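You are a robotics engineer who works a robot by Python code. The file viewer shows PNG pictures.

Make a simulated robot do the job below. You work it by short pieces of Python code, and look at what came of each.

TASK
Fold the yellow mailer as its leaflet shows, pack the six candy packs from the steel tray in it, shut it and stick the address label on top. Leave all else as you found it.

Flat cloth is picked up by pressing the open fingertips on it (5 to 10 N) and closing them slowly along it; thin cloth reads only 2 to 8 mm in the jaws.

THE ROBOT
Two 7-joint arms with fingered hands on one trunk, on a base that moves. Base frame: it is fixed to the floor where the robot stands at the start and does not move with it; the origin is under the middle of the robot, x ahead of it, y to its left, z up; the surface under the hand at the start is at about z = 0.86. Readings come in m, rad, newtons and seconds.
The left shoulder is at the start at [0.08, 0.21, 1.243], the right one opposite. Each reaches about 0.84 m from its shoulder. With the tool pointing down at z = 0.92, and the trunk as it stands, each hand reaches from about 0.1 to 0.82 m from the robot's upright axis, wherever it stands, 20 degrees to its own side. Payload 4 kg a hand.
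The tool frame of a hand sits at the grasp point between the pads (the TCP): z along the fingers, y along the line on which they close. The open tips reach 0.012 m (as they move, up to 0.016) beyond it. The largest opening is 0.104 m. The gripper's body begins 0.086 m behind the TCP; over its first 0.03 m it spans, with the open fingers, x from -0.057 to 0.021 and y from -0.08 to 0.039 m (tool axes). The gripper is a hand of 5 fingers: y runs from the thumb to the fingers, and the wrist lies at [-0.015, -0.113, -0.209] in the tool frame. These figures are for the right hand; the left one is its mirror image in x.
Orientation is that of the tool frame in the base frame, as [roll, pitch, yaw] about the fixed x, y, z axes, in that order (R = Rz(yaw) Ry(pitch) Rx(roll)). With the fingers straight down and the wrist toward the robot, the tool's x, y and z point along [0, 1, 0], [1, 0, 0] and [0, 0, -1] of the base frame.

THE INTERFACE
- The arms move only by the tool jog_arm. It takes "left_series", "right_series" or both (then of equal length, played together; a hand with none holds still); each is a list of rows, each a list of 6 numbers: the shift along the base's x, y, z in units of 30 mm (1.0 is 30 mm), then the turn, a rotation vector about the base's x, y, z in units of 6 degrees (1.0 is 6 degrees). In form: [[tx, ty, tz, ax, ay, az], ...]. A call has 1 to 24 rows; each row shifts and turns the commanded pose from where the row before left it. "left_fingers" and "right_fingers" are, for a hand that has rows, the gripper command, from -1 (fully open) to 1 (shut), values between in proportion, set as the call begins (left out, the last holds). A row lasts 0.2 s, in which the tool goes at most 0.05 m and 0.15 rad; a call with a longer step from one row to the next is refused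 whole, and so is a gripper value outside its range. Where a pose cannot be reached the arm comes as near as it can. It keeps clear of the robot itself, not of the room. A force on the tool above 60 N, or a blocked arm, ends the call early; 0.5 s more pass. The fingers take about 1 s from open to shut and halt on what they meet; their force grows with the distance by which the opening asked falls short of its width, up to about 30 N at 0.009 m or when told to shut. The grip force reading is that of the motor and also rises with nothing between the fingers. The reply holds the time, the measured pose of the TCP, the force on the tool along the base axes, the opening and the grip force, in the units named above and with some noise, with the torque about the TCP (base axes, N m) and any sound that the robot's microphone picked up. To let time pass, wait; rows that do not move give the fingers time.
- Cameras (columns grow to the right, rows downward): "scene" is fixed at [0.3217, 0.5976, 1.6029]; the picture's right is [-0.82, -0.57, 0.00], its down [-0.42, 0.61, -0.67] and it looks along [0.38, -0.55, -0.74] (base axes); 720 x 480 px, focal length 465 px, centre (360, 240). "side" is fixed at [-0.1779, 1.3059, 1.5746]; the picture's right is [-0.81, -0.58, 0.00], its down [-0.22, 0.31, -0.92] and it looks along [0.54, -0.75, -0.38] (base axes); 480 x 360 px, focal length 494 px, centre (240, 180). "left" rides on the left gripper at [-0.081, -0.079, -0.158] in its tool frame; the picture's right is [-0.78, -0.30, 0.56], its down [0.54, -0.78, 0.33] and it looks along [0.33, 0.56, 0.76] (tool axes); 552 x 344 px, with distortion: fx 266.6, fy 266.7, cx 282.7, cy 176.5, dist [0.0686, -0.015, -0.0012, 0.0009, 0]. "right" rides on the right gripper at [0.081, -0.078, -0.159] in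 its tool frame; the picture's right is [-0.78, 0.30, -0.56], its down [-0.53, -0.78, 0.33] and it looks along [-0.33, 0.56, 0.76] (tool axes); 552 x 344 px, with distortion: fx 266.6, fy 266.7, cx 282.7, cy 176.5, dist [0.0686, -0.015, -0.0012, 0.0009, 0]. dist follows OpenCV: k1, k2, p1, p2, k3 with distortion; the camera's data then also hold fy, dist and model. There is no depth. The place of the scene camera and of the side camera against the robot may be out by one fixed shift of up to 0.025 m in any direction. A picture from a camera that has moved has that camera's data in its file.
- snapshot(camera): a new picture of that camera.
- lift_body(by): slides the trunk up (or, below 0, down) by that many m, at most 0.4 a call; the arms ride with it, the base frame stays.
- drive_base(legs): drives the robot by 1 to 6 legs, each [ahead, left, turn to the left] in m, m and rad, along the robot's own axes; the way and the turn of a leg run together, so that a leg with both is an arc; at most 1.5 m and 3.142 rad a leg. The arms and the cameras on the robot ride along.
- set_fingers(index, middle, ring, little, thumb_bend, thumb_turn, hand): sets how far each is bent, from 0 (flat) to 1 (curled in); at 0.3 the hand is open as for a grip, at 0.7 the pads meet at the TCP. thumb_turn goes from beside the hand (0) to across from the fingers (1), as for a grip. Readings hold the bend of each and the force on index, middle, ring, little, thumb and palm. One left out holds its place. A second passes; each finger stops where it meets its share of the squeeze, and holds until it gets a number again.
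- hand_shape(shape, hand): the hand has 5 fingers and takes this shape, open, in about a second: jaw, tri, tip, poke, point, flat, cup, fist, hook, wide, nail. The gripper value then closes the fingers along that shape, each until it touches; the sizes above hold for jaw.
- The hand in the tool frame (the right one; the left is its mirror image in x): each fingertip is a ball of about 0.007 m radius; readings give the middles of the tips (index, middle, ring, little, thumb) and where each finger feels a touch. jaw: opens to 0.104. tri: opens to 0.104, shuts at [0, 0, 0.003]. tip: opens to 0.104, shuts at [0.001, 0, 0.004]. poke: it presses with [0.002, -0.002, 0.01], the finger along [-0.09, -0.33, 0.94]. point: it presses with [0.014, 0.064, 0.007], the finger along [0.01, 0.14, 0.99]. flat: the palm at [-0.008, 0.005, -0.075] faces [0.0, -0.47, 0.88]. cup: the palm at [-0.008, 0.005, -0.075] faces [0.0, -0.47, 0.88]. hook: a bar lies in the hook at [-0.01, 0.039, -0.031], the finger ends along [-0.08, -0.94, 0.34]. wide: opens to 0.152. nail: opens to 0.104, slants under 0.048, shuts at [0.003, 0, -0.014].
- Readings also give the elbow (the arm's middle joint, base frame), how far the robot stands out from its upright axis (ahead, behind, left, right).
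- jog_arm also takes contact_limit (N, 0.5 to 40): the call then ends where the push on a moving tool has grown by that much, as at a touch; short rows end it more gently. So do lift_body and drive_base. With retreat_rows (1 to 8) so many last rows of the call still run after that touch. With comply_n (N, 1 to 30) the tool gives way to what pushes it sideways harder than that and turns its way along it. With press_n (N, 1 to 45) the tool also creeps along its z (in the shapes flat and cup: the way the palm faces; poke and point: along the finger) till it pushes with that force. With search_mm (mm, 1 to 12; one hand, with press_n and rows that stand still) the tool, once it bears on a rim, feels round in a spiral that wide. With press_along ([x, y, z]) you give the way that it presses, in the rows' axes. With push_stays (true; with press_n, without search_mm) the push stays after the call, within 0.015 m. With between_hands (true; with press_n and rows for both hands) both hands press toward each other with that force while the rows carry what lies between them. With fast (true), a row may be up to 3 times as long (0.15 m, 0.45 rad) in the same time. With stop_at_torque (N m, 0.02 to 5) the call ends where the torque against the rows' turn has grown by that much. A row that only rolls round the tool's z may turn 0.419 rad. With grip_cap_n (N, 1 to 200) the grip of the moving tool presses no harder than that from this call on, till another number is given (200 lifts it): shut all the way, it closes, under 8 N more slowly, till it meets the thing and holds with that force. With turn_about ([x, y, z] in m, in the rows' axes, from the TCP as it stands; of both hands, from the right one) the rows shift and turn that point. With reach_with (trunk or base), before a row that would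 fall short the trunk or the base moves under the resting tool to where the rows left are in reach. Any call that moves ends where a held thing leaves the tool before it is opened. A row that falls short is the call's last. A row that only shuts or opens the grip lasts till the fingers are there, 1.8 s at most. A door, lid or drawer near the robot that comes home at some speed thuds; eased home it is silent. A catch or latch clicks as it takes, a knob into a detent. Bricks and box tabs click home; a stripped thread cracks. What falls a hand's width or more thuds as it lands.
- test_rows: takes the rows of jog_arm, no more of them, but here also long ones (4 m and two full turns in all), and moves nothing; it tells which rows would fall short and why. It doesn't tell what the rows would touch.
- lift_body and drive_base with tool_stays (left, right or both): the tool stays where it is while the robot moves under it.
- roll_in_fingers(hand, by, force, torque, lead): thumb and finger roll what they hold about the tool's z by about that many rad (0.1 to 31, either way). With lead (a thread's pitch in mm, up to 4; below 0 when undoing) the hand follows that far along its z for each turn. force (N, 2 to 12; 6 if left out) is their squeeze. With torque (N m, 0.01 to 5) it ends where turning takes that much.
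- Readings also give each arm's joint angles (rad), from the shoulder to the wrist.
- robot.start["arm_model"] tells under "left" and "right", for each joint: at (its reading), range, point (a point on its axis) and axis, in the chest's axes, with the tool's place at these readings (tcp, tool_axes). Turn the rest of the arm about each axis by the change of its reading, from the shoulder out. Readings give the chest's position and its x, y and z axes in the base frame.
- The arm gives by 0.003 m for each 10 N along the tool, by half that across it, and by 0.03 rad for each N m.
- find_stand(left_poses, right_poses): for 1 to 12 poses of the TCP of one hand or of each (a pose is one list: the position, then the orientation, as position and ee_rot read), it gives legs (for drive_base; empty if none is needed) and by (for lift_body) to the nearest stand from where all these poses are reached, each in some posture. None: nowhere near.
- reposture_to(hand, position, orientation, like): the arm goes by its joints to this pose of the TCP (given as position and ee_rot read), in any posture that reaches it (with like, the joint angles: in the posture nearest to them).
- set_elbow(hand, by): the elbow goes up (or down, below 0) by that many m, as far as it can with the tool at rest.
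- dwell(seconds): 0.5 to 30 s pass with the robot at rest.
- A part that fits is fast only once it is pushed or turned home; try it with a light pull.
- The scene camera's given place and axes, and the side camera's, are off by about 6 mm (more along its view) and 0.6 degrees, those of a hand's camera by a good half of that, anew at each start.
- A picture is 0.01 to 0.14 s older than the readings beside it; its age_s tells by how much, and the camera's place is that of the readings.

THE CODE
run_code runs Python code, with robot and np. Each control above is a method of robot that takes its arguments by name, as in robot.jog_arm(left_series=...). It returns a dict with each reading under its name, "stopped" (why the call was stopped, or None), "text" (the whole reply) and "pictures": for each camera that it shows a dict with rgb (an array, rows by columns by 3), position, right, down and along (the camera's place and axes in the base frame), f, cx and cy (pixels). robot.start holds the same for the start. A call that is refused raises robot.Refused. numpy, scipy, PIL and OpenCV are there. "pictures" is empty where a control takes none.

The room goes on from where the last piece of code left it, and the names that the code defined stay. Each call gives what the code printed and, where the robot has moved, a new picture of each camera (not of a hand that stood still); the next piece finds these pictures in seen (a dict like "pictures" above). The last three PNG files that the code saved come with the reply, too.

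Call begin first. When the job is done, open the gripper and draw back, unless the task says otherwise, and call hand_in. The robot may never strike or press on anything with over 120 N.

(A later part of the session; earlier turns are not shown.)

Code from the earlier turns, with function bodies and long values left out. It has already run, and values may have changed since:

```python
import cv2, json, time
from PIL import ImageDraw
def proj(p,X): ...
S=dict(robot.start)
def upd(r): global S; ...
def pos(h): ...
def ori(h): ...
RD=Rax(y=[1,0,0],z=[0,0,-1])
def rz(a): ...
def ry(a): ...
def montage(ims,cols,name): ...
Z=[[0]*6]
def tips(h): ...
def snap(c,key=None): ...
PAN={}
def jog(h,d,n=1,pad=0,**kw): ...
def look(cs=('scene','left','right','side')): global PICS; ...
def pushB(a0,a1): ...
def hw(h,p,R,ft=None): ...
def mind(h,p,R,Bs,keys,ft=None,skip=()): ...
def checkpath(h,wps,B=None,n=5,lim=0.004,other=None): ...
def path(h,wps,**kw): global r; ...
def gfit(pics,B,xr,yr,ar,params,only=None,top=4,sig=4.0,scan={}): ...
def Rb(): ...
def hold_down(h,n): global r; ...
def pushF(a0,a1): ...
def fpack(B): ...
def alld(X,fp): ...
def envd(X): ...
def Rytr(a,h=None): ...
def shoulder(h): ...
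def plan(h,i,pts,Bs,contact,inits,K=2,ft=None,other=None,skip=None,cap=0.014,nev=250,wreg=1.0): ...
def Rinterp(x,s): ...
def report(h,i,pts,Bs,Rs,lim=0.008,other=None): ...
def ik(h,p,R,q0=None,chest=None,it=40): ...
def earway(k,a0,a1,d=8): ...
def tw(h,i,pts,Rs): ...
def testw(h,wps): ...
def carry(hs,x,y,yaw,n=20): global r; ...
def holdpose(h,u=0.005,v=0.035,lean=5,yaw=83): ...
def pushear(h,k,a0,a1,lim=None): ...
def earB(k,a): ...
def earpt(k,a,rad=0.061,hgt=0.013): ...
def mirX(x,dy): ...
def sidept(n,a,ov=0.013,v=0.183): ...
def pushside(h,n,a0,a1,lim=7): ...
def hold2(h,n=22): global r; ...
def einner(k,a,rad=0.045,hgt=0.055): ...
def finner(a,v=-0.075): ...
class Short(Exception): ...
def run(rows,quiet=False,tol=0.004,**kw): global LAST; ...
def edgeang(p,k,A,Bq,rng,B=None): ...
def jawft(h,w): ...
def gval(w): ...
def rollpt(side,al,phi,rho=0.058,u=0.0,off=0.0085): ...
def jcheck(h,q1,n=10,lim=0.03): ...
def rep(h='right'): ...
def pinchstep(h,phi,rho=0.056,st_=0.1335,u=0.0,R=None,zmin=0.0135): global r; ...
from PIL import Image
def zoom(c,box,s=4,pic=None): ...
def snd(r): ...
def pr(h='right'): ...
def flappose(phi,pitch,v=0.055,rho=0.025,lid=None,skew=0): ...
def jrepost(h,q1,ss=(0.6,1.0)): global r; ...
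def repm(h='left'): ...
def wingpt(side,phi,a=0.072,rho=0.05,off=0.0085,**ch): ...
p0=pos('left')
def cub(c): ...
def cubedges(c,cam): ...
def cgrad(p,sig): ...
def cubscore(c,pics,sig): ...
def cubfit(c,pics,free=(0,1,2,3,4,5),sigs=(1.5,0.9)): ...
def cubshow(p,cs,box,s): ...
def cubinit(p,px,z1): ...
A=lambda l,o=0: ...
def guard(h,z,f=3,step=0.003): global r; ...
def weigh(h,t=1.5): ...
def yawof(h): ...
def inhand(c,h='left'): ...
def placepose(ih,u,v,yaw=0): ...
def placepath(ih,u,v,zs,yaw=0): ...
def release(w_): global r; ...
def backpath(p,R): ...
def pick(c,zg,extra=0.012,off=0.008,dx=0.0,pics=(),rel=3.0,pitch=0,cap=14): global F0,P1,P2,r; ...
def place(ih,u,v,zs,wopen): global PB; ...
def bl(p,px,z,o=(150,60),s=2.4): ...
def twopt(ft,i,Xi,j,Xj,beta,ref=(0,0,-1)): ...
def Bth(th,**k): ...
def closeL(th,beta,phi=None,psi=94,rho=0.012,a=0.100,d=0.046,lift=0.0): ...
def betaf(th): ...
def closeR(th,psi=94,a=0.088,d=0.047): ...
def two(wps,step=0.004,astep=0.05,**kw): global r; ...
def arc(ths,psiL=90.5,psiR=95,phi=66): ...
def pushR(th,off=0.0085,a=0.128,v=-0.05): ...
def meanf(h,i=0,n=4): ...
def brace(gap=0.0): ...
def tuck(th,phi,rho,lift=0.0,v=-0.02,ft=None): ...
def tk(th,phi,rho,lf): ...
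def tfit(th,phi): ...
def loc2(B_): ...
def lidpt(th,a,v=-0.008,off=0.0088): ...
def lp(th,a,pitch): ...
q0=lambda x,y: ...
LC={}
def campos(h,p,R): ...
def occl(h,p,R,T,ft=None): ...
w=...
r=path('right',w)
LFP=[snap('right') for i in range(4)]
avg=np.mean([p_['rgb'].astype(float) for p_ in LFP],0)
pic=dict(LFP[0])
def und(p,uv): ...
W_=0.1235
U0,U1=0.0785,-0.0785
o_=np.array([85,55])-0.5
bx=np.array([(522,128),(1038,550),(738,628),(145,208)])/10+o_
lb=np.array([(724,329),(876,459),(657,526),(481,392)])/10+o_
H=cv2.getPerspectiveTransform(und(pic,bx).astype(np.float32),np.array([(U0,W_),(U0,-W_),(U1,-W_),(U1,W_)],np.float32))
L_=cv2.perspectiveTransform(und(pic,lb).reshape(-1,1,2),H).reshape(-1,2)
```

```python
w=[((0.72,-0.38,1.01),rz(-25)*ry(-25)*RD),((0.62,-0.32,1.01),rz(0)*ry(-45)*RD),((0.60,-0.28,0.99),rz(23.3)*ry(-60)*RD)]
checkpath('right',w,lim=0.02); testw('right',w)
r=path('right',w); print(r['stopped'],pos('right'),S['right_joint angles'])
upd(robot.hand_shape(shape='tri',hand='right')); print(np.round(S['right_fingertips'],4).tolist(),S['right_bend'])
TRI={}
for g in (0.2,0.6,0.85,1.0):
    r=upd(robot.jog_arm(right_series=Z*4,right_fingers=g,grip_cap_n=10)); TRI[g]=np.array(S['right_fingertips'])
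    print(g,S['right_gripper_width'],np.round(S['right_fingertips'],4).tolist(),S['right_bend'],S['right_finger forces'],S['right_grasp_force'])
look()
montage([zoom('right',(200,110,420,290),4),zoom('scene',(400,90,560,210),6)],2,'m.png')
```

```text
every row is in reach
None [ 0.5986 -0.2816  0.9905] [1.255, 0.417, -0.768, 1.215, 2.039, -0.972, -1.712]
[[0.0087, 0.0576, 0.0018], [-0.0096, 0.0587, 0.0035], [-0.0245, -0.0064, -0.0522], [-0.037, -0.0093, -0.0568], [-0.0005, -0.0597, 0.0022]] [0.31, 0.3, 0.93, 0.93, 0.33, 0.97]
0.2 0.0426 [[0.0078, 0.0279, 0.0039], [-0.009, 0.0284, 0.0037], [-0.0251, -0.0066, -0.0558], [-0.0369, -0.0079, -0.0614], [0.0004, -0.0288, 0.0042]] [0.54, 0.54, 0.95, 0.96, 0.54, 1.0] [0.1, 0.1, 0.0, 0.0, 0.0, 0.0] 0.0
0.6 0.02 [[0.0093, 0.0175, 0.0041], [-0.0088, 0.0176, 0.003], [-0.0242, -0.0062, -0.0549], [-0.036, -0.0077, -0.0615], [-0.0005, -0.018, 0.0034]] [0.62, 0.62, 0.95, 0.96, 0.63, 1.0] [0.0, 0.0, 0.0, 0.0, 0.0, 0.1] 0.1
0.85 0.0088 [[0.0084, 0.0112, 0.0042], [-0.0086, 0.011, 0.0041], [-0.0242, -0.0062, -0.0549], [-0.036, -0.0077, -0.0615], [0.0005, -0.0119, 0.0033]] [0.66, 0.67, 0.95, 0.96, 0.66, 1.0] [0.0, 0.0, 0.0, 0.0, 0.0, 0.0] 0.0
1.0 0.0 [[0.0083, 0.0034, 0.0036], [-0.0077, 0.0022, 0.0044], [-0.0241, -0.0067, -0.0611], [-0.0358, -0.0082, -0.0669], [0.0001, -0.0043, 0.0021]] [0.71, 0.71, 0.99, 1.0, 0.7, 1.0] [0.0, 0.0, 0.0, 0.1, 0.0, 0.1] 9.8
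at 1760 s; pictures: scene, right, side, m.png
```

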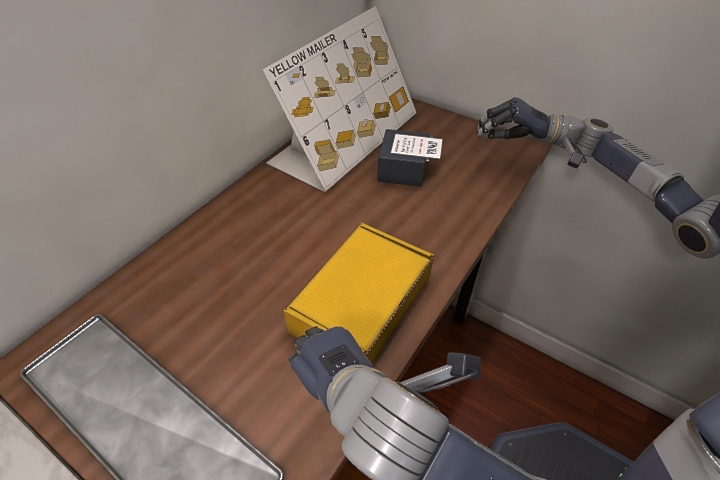

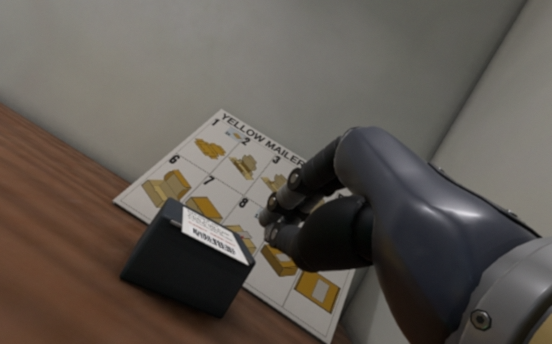

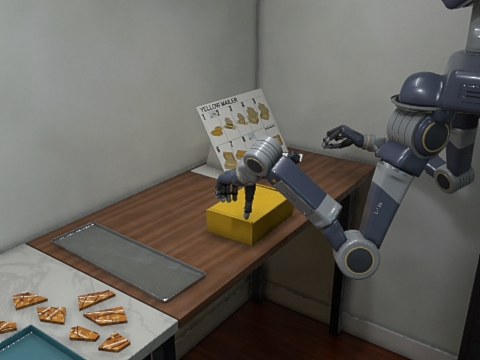

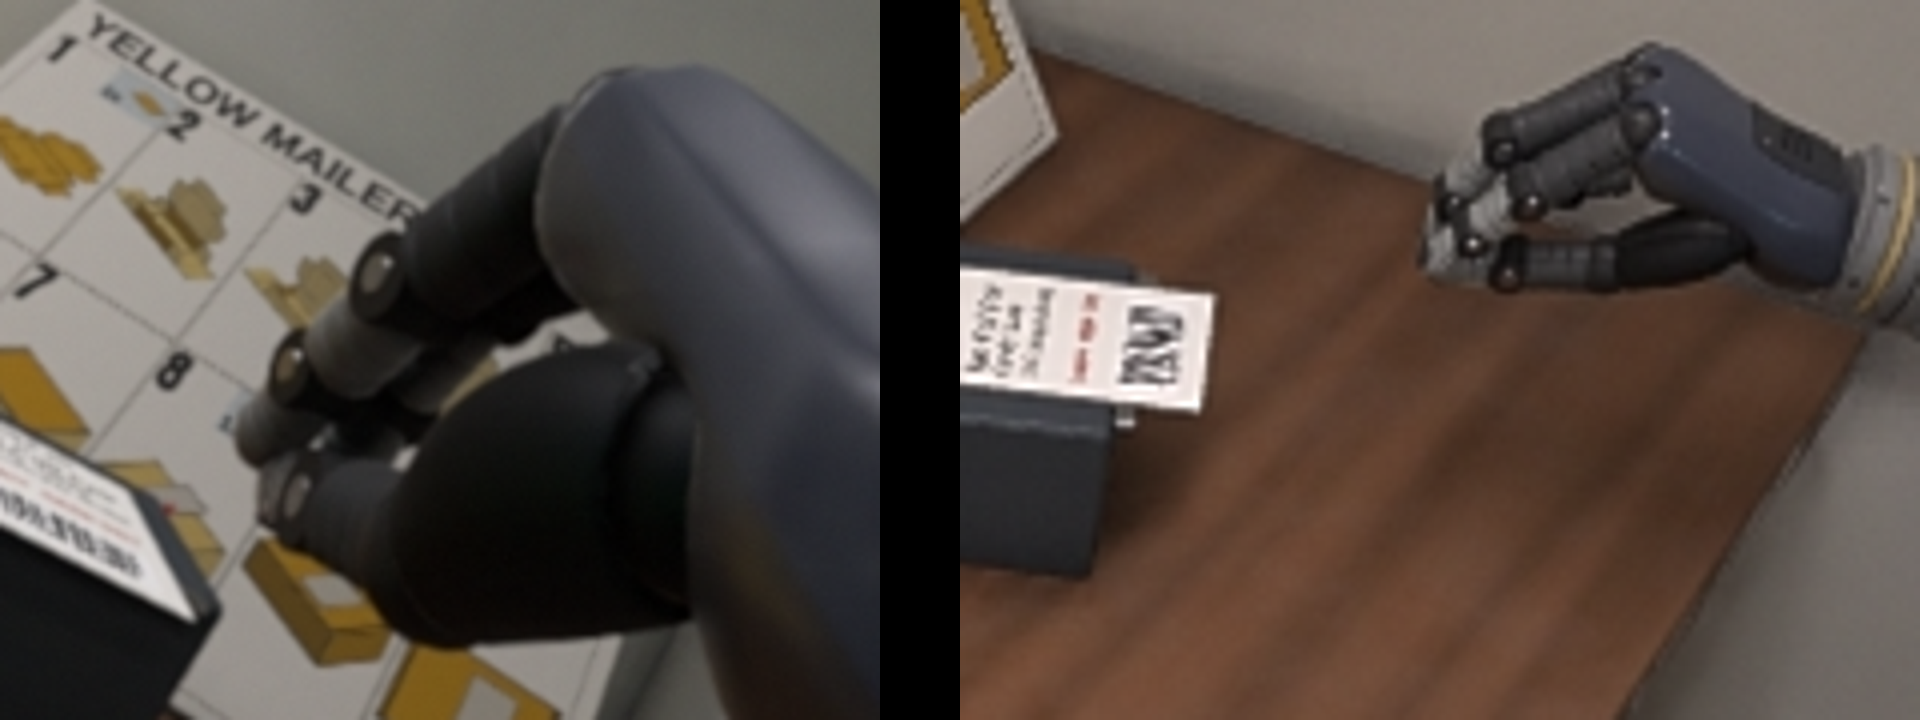

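```python
LYAW=23.3; LD=np.array([np.cos(np.radians(LYAW)),np.sin(np.radians(LYAW)),0]); LN=np.array([-LD[1],LD[0],0]); UP=np.array([0,0,1.])
LF=np.array([0.6776,-0.2427,0.934])
RG=rz(LYAW)*ry(-65)*RD
print(np.array(LC).round(4))
def labshow(cam,corners,box,s,pic=None,hands=('right',),extra=None):
    p=pic or PICS[cam]; im=zoom(cam,box,s,pic=p); d=ImageDraw.Draw(im,'RGBA')
    def px(X): return (proj(p,X)+0.5-np.array(box[:2]))*s
    if corners is not None:
        uv=px(np.array(corners))
        for u in uv: d.ellipse([u[0]-3,u[1]-3,u[0]+3,u[1]+3],outline=(255,0,0,255))
    for h in hands:
        for i,t in enumerate(tips(h)):
            if i in(2,3): continue
            u=px(t)[0]; rr=0.007/np.linalg.norm(t-np.array(p['position']))*p['f']*s
            d.ellipse([u[0]-rr,u[1]-rr,u[0]+rr,u[1]+rr],outline=(0,255,0,160))
    if extra is not None:
        for u in px(np.array(extra)): d.line([u[0]-5,u[1],u[0]+5,u[1]],fill=(0,255,255,255)); d.line([u[0],u[1]-5,u[0],u[1]+5],fill=(0,255,255,255))
    return im
r=upd(robot.jog_arm(right_series=Z*4,right_fingers=gval(0.032)))
p0=LF-0.035*LD+0.001*UP
w=[(LF-0.06*LD+0.01*UP,RG),(p0,RG)]
checkpath('right',w+[(LF+0.008*LD+0.001*UP,RG)],lim=0.02); testw('right',w+[(LF+0.008*LD,RG)])
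r=path('right',w,contact_limit=5); print(r['stopped'],pos('right'),S['right_joint angles'],S['right_elbow'])
robot.dwell(seconds=0.5); look()
montage([labshow('right',LC,(170,130,350,290),5),labshow('scene',LC,(380,100,510,200),8)],2,'m.png')
```

```text
Traceback (most recent call last):
  File "code191", line 4, in <module>
    print(np.array(LC).round(4))
          ~~~~~~~~~~~~~~~~~~^^^
TypeError: unsupported operand type(s) for *: 'dict' and 'float'
at 1760 s; pictures: none, as the robot has not moved
```

```python
print(LC)
LCA=np.array([(0.7667,-0.162,0.934),(0.797,-0.2317,0.934),(0.6923,-0.2775,0.934),(0.6628,-0.2078,0.934)])
def labshow(cam,corners,box,s,pic=None,hands=('right',),extra=None):
    p=pic or PICS[cam]; im=zoom(cam,box,s,pic=p); d=ImageDraw.Draw(im,'RGBA')
    def px(X): return (proj(p,X)+0.5-np.array(box[:2]))*s
    if corners is not None:
        uv=px(np.array(corners))
        for u in uv: d.ellipse([u[0]-4,u[1]-4,u[0]+4,u[1]+4],outline=(255,0,0,255))
    for h in hands:
        for i,t in enumerate(tips(h)):
            if i in(2,3): continue
            u=px(t)[0]; rr=0.007/np.linalg.norm(t-np.array(p['position']))*p['f']*s
            d.ellipse([u[0]-rr,u[1]-rr,u[0]+rr,u[1]+rr],outline=(0,255,0,160))
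    if extra is not None:
        for u in px(np.array(extra)): d.line([u[0]-5,u[1],u[0]+5,u[1]],fill=(0,255,255,255)); d.line([u[0],u[1]-5,u[0],u[1]+5],fill=(0,255,255,255))
    return im
r=upd(robot.jog_arm(right_series=Z*4,right_fingers=gval(0.032)))
p0=LF-0.035*LD+0.001*UP
w=[(LF-0.06*LD+0.01*UP,RG),(p0,RG)]
checkpath('right',w+[(LF+0.008*LD+0.001*UP,RG)],lim=0.02); testw('right',w+[(LF+0.008*LD,RG)])
r=path('right',w,contact_limit=5); print(r['stopped'],pos('right'),S['right_joint angles'],S['right_elbow'])
robot.dwell(seconds=0.5); look()
montage([labshow('right',LCA,(170,130,350,290),5),labshow('scene',LCA,(380,100,510,200),8)],2,'m.png')
```

```text
{'BL': (array([ 0.7645553 , -0.16338191,  0.93615568]), [0.0005, 0.0011, 0.0013]), 'FL': (array([ 0.6628392 , -0.20812875,  0.93357761]), [0.0009, 0.0003, 0.0009]), 'FR': (array([ 0.69238269, -0.27803546,  0.93401502]), [0.0007, 0.0007, 0.0013]), 'barL': (array([ 0.67925684, -0.18781767,  0.9314302 ]), [0.001, 0.0005, 0.0012]), 'barR': (array([ 0.72107381, -0.27964455,  0.92985017]), [0.0013, 0.0005, 0.0008])}
   right 1 0.4 label/mD:17
   right 1 0.6 label/mD:14
   right 1 0.8 label/mD:11
   right 1 1.0 label/mD:9 table/fore:19 dispB/mD:20
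   right 2 0.2 label/tD:6 dispB/mD:15 table/fore:15
   right 2 0.4 label/tD:1 table/fore:11 dispB/mD:12
   right 2 0.6 label/tD:0 table/fore:9 dispB/tD:10
   right 2 0.8 label/tD:0 dispB/tD:2 table/fore:7
   right 2 1.0 dispB/tD:-6 label/tM:-0 table/fore:6
every row is in reach
None [ 0.6453 -0.2546  0.9343] [0.93, 0.475, -0.614, 0.838, 2.34, -1.012, -2.115] [0.169, -0.2386, 0.9994]
at 1766 s; pictures: scene, right, side
```

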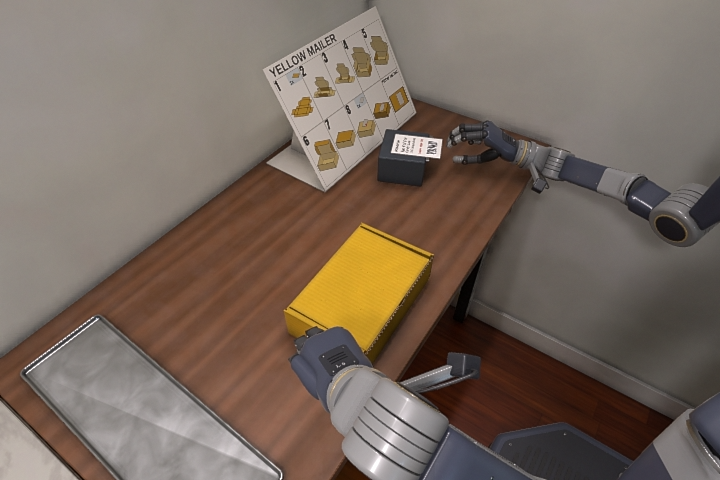

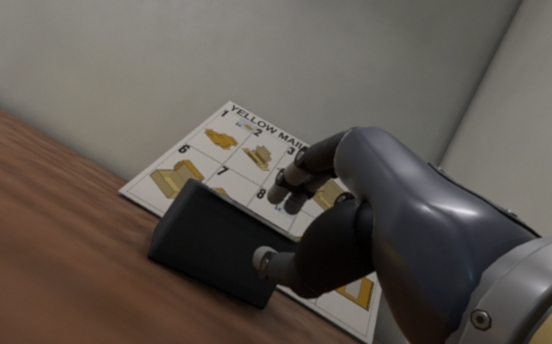

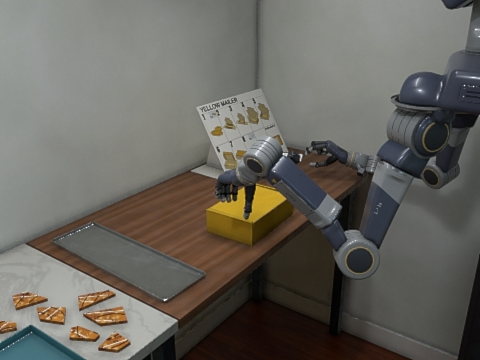

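```python
PICS['right']['rgb']=np.clip(255*(PICS['right']['rgb']/255.)**0.65,0,255).astype(np.uint8)
labshow('right',LCA,(170,150,330,290),7).save('a.png'); labshow('scene',LCA,(380,100,560,210),7).save('b.png')
print(S['right_gripper_width'],S['right_ft_force'],tips('right').round(4))
```

```text
0.0311 [0.1, 0.1, 0.0] [[ 0.654  -0.241   0.9532]
 [ 0.6606 -0.2567  0.9536]
 [ 0.6065 -0.2981  0.9518]
 [ 0.6054 -0.3119  0.9532]
 [ 0.6387 -0.257   0.9115]]
at 1766 s; pictures: a.png, b.png
```

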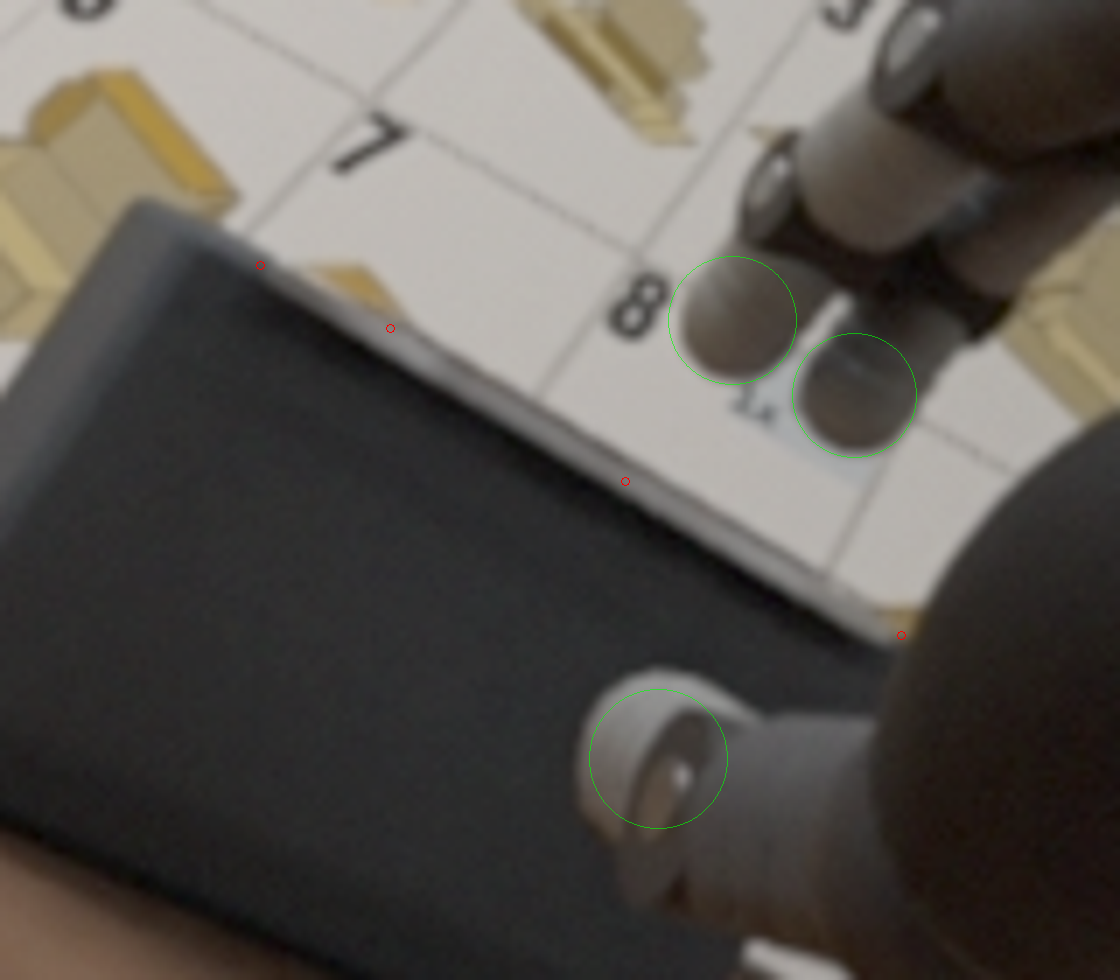

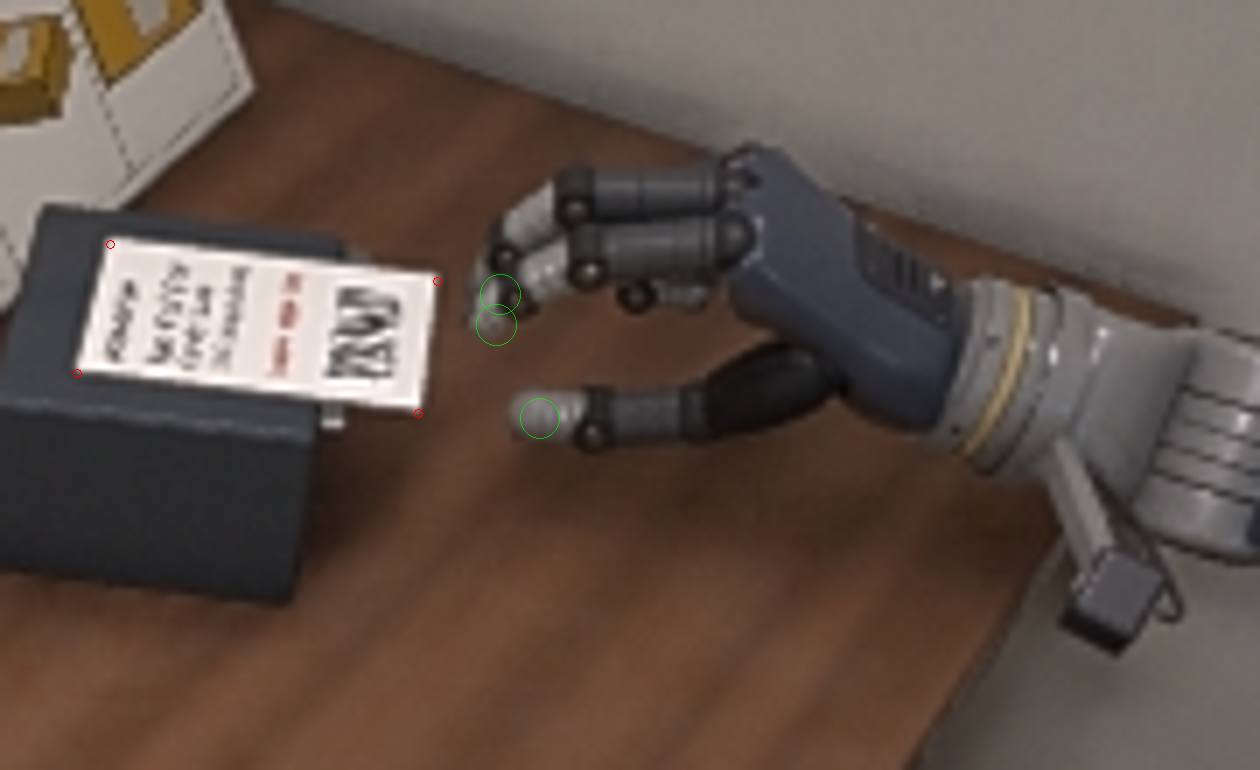

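```python
PG=LF+0.011*LD; PG[2]=0.9362
r=path('right',[(PG-0.02*LD,RG),(PG,RG)],step=0.005,contact_limit=2.5); print(r['stopped'],pos('right'),S['right_ft_force'],S['right_finger forces'])
upd(robot.dwell(seconds=0.5)); look()
print('along',(pos('right')-LF)@LD,'side',(pos('right')-LF)@LN,'z',pos('right')[2], (ori('right')*RG.inv()).as_rotvec(degrees=True))
def bright(p,g=0.65):
    p=dict(p); p['rgb']=np.clip(255*(p['rgb']/255.)**g,0,255).astype(np.uint8); return p
labshow('right',LCA,(170,150,330,290),7,pic=bright(PICS['right'])).save('a.png'); labshow('scene',LCA,(380,100,560,210),7).save('b.png')
```

```text
None [ 0.6886 -0.2403  0.9375] [-0.5, 0.7, 0.5] [0.1, 0.0, 0.0, 0.0, 0.1, 0.0]
along 0.010828975574400188 side -0.0021594647505909365 z 0.9375 [ 0.24393761 -0.27735983 -0.08389054]
at 1769 s; pictures: scene, right, side, a.png, b.png
```

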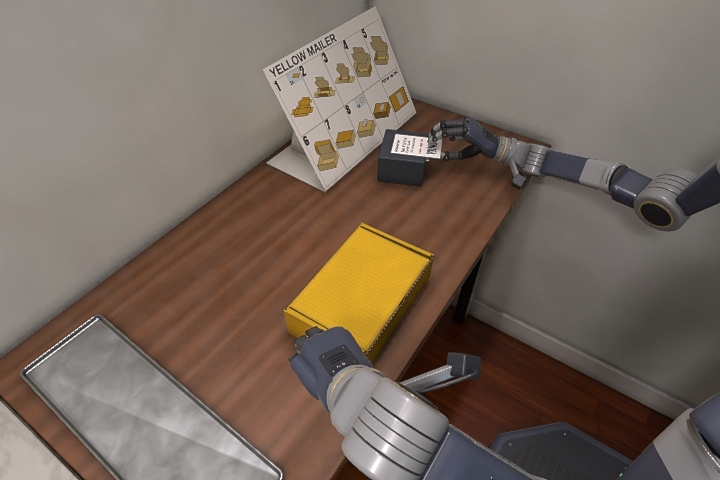

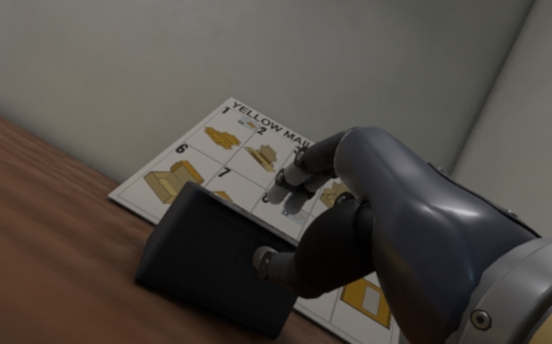

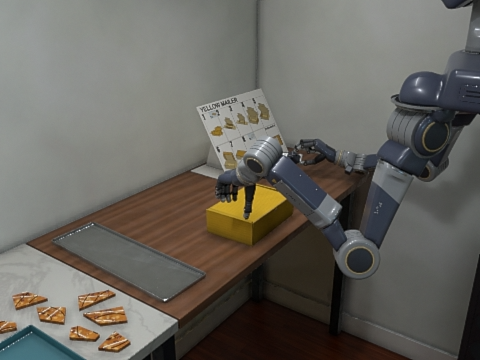

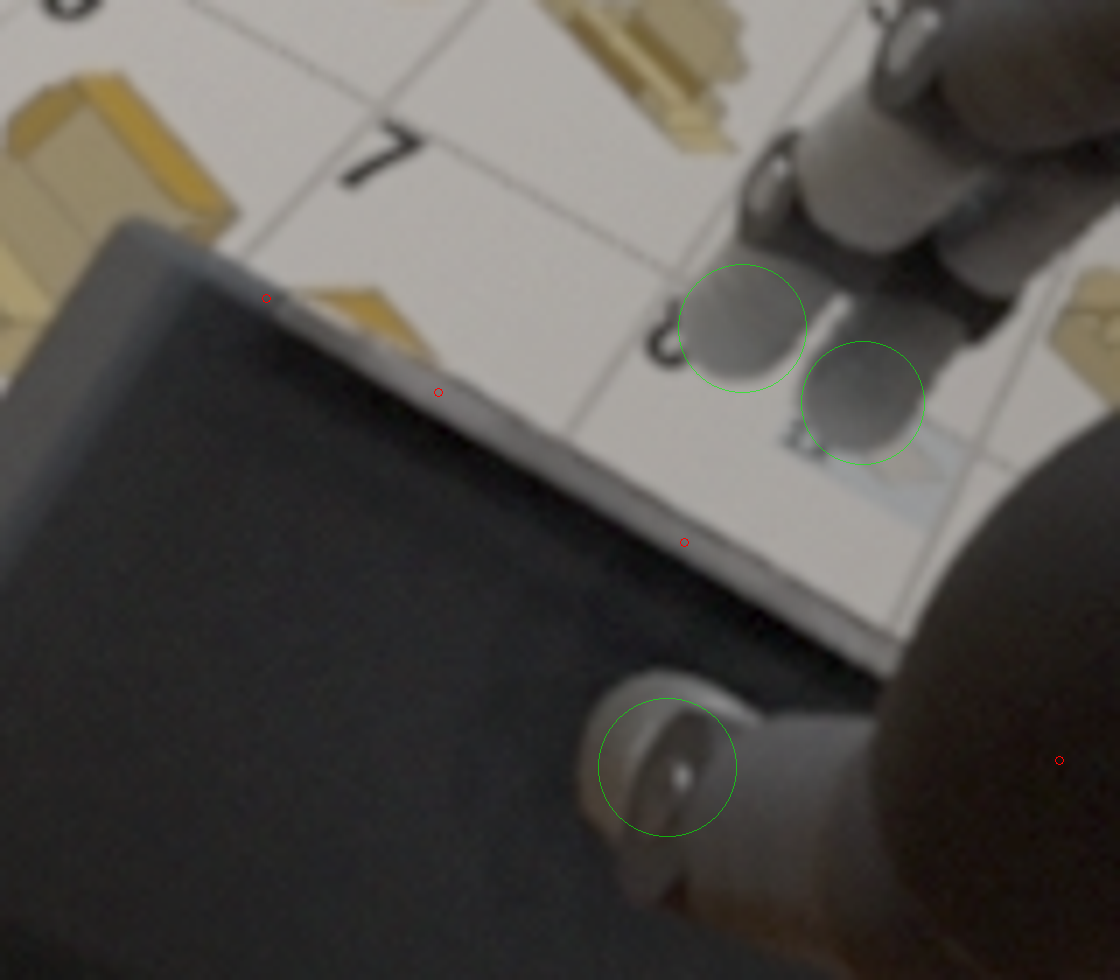

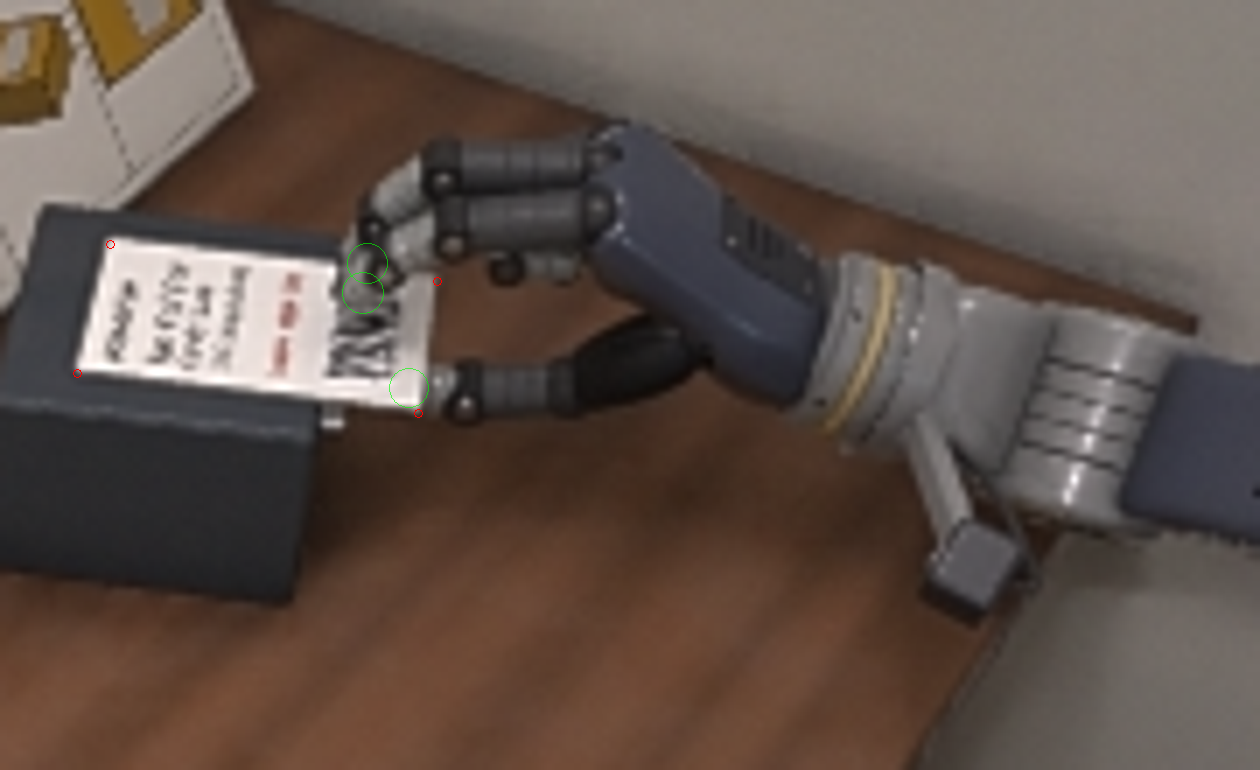

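```python
r=upd(robot.jog_arm(right_series=Z*4,right_fingers=gval(0.011),grip_cap_n=10))
print(r['stopped'],S['right_gripper_width'],S['right_ft_force'],S['right_finger forces'],S['right_grasp_force']); print(tips('right').round(4))
look()
labshow('right',LCA,(210,170,320,270),10,pic=bright(PICS['right'])).save('a.png'); labshow('scene',LCA,(380,110,490,180),12).save('b.png')
```

```text
None 0.0108 [-0.9, 0.0, 0.4] [0.0, 0.0, 0.0, 0.0, 0.0, 0.1] 0.1
[[ 0.6934 -0.2291  0.9467]
 [ 0.7001 -0.2457  0.9469]
 [ 0.6495 -0.2841  0.9544]
 [ 0.6475 -0.2974  0.9555]
 [ 0.6867 -0.2412  0.9241]]
at 1771 s; pictures: scene, right, side, a.png, b.png
```

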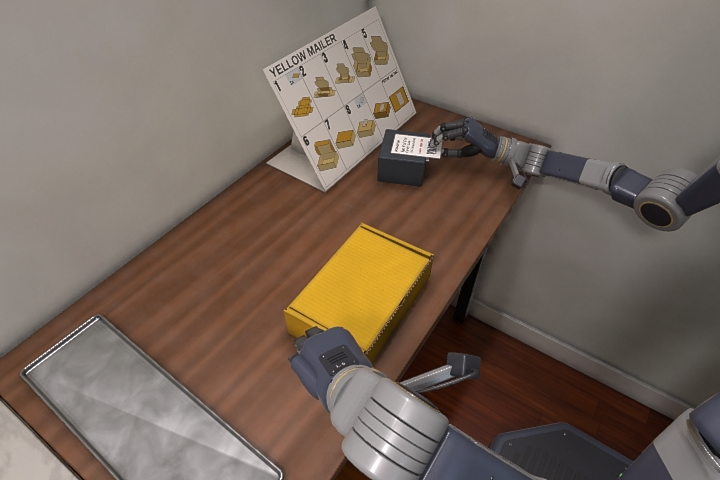

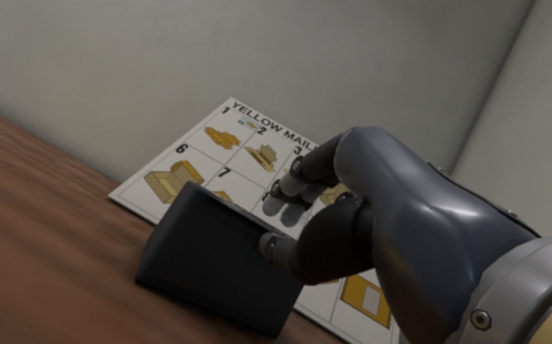

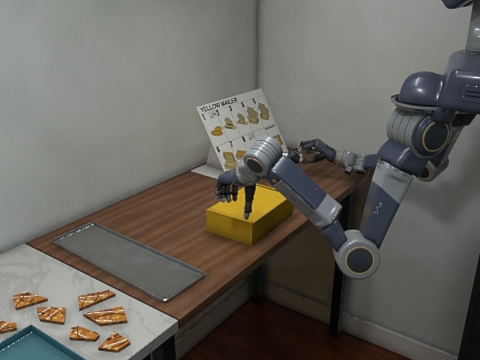

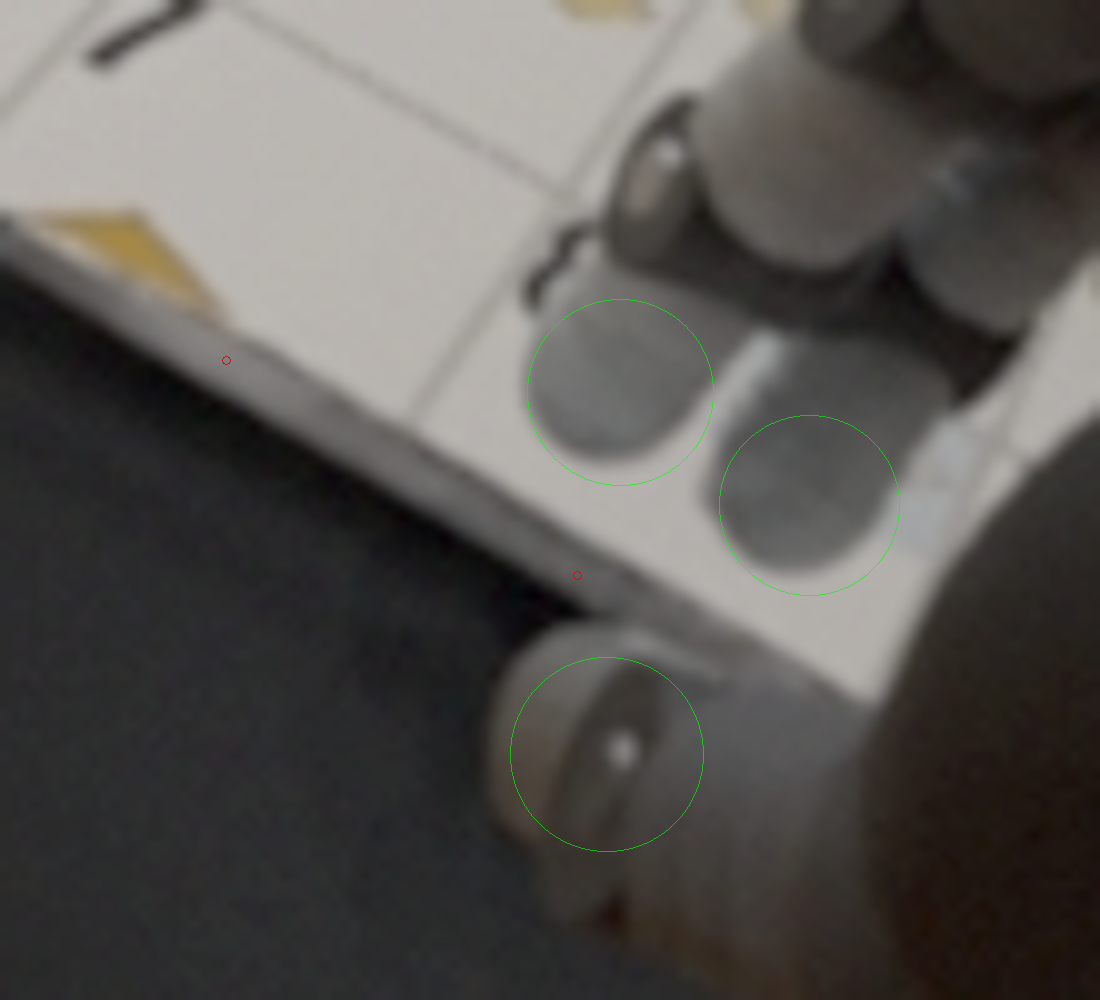

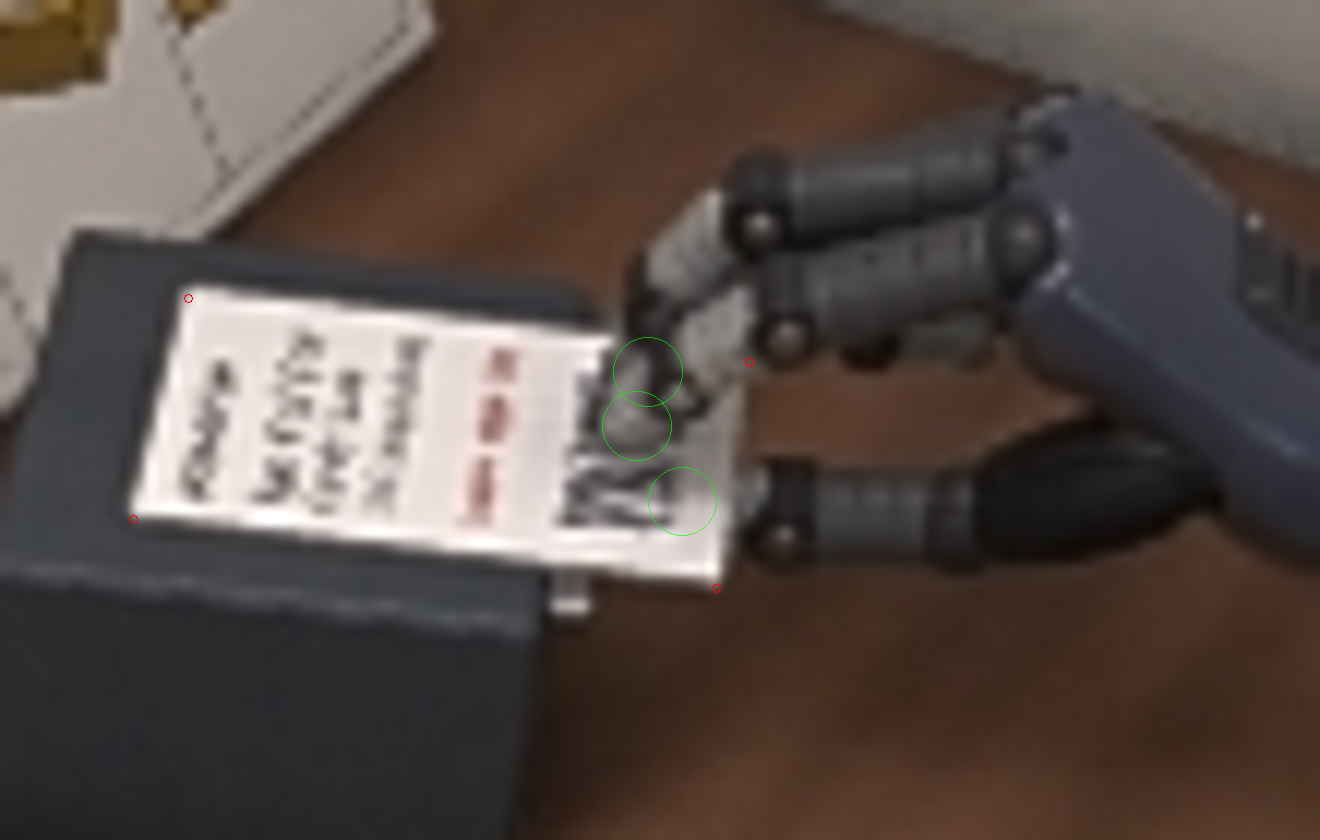

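```python
r=jog('right',(0,0,-0.0015),1,pad=2)
r=upd(robot.jog_arm(right_series=Z*6,right_fingers=1,grip_cap_n=10))
print(r['text'][:1500])
print(tips('right').round(4))
look()
labshow('right',LCA,(170,150,330,290),7,pic=bright(PICS['right'])).save('a.png'); labshow('scene',LCA,(380,110,490,180),12).save('b.png')
```

```text
t: 1773.1
left_position: [0.5, 0.401, 1.0268]
left_ee_rot: [2.968, 0.003, 1.086]
left_ft_force: [0.5, 0.2, 0.7]
left_mean force: [0.03, 0.0, 0.14]
left_moment: [0.03, 0.01, 0.02]
left_gripper_width: 0.0644
left_grasp_force: 0.2
left_shape: jaw
left_bend: [0.46, 0.46, 0.45, 0.46, 0.45, 0.99]
left_finger forces: [0.0, 0.0, 0.0, 0.1, 0.1, 0.0]
left_fingertips: [[-0.0064, 0.0386, 0.004], [0.0116, 0.0388, 0.0041], [0.0283, 0.0404, -0.0011], [0.0418, 0.0406, -0.0115], [-0.0001, -0.0382, 0.0032]]
left_joint angles: [1.004, 0.518, -0.461, 1.836, 0.899, -1.665, -0.621]
left_elbow: [0.1729, 0.4054, 1.0053]
right_position: [0.6883, -0.2397, 0.9363]
right_ee_rot: [1.996, -0.001, 1.971]
right_ft_force: [1.3, 0.3, 1.8]
right_mean force: [0.09, 0.55, 1.26]
right_moment: [0.12, -0.15, -0.02]
right_gripper_width: 0.0003
right_grasp_force: 10.0
right_shape: tri
right_bend: [0.69, 0.7, 1.0, 1.0, 0.71, 1.0]
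right_finger forces: [6.8, 4.7, 0.0, 0.1, 9.1, 0.1]
right_fingertips: [[0.0088, 0.0063, 0.0041], [-0.0089, 0.0066, 0.0027], [-0.0256, -0.0065, -0.0631], [-0.0361, -0.0078, -0.0684], [-0.0001, -0.0062, 0.0018]]
right_touch: [[0.0092, 0.0018, 0.0063], [-0.0063, 0.0026, 0.0088], -, -, [-0.0002, -0.0041, -0.0074]]
right_joint angles: [0.756, 0.586, -0.574, 0.661, 2.478, -0.99, -2.22]
right_elbow: [0.207, -0.2435, 1.0155]
right joints allow a turn about the tool's z of: [1.571, -1.222]
trunk travel left (down, up): [-0.649, 0.191]
robot x, y, heading: [0.0291, 0.0797, -0.008]
stands out: [0.684, 0
[[ 0.6907 -0.2291  0.9404]
 [ 0.6965 -0.2459  0.9412]
 [ 0.6429 -0.2867  0.9564]
 [ 0.642  -0.2985  0.9574]
 [ 0.6875 -0.2401  0.9299]]
at 1773 s; pictures: scene, right, side, a.png, b.png
```

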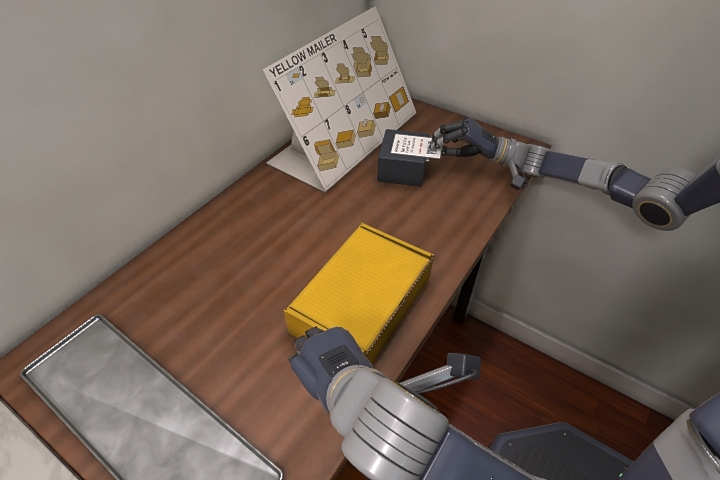

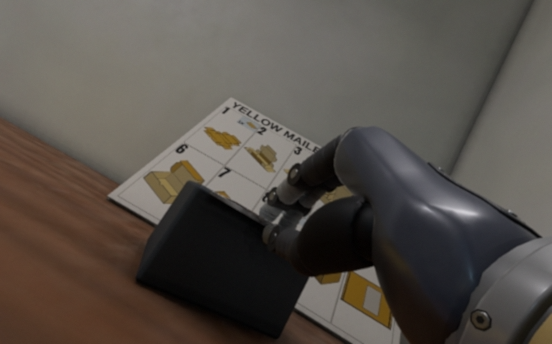

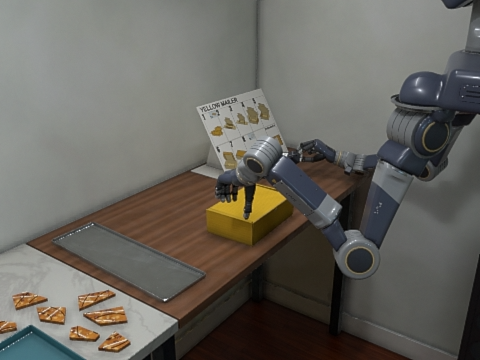

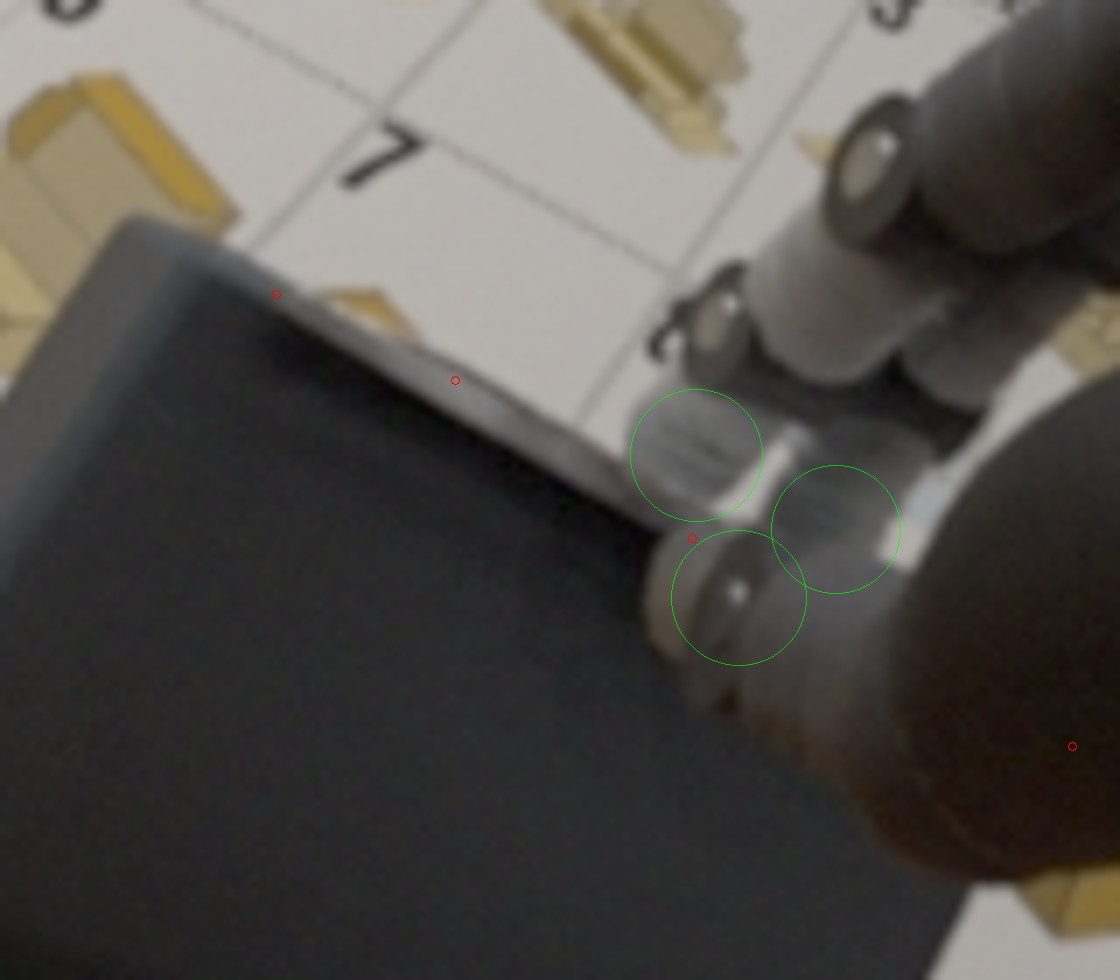

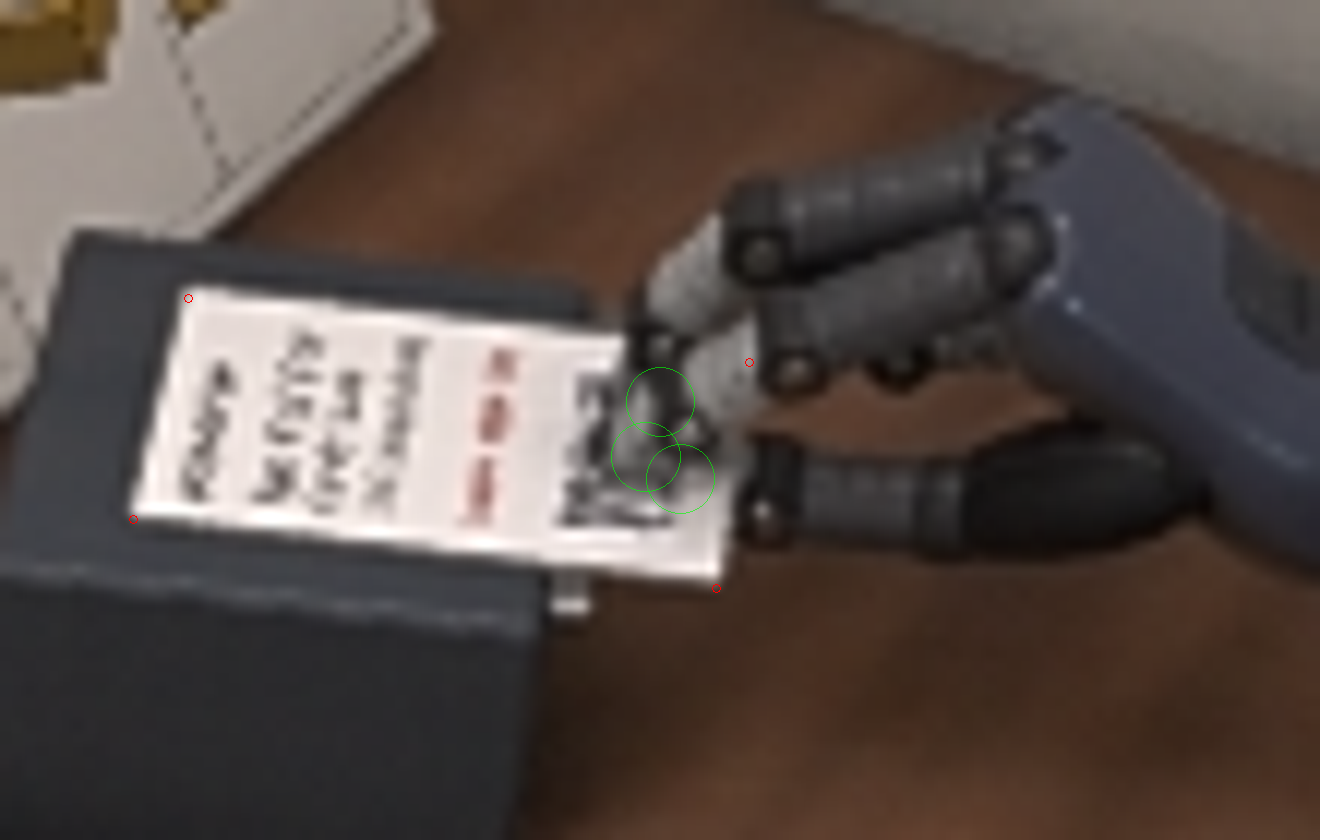

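```python
def st(h='right'):
    F=np.array(S[h+'_mean force']); M=np.array(S[h+'_moment'])
    print('p',((pos(h)-LF)@np.c_[LD,LN,UP]).round(4),'F(d,n,z)',np.round([F@LD,F@LN,F[2]],2),'M',np.round([M@LD,M@LN,M[2]],2),'w',S[h+'_gripper_width'],'ff',S[h+'_finger forces'],'touch',S.get(h+'_touch'),(S['stopped'] or '')[:80])
upd(robot.dwell(seconds=0.5)); st()
for k in range(3):
    r=jog('right',-0.002*LD+0.001*UP,1,pad=3,contact_limit=4); st(); snd(r)
    if r['stopped'] or np.linalg.norm(S['right_mean force'])>4.5: break
look()
labshow('right',LCA,(170,150,330,290),7,pic=bright(PICS['right'])).save('a.png'); labshow('scene',LCA,(370,110,490,195),11).save('b.png')
```

```text
p [ 0.011  -0.0015  0.0023] F(d,n,z) [1.37 0.33 2.43] M [ 0.07 -0.19 -0.02] w 0.0003 ff [6.9, 4.8, 0.0, 0.0, 9.1, 0.0] touch [[0.0093, 0.0015, 0.0062], [-0.0056, 0.0028, 0.009], None, None, [0.0004, -0.004, -0.0063]] 
p [ 0.0077 -0.0016  0.0043] F(d,n,z) [-0.03  0.    1.95] M [ 0.03 -0.19 -0.01] w 0.0003 ff [6.7, 4.9, 0.0, 0.0, 9.4, 0.0] touch [[0.0091, 0.0018, 0.006], [-0.0062, 0.0028, 0.0072], None, None, [-0.0011, -0.0042, -0.0066]] 
p [ 0.0058 -0.0029  0.0034] F(d,n,z) [0.34 0.38 0.59] M [ 0.04 -0.15 -0.01] w 0.0003 ff [6.0, 3.7, 0.1, 0.0, 10.0, 0.0] touch [[0.0088, 0.0023, 0.0059], [-0.0071, 0.0036, 0.0078], None, None, [0.0006, -0.004, -0.0061]] 
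p [ 0.0042 -0.0029  0.0064] F(d,n,z) [ 0.21 -0.11  0.99] M [ 0.02 -0.16 -0.01] w 0.0003 ff [5.9, 5.4, 0.1, 0.1, 9.7, 0.1] touch [[0.0084, 0.0004, 0.0063], [-0.006, 0.0016, 0.0084], None, None, [0.0011, -0.0041, -0.0061]]
at 1778 s; pictures: scene, right, side, a.png, b.png
```

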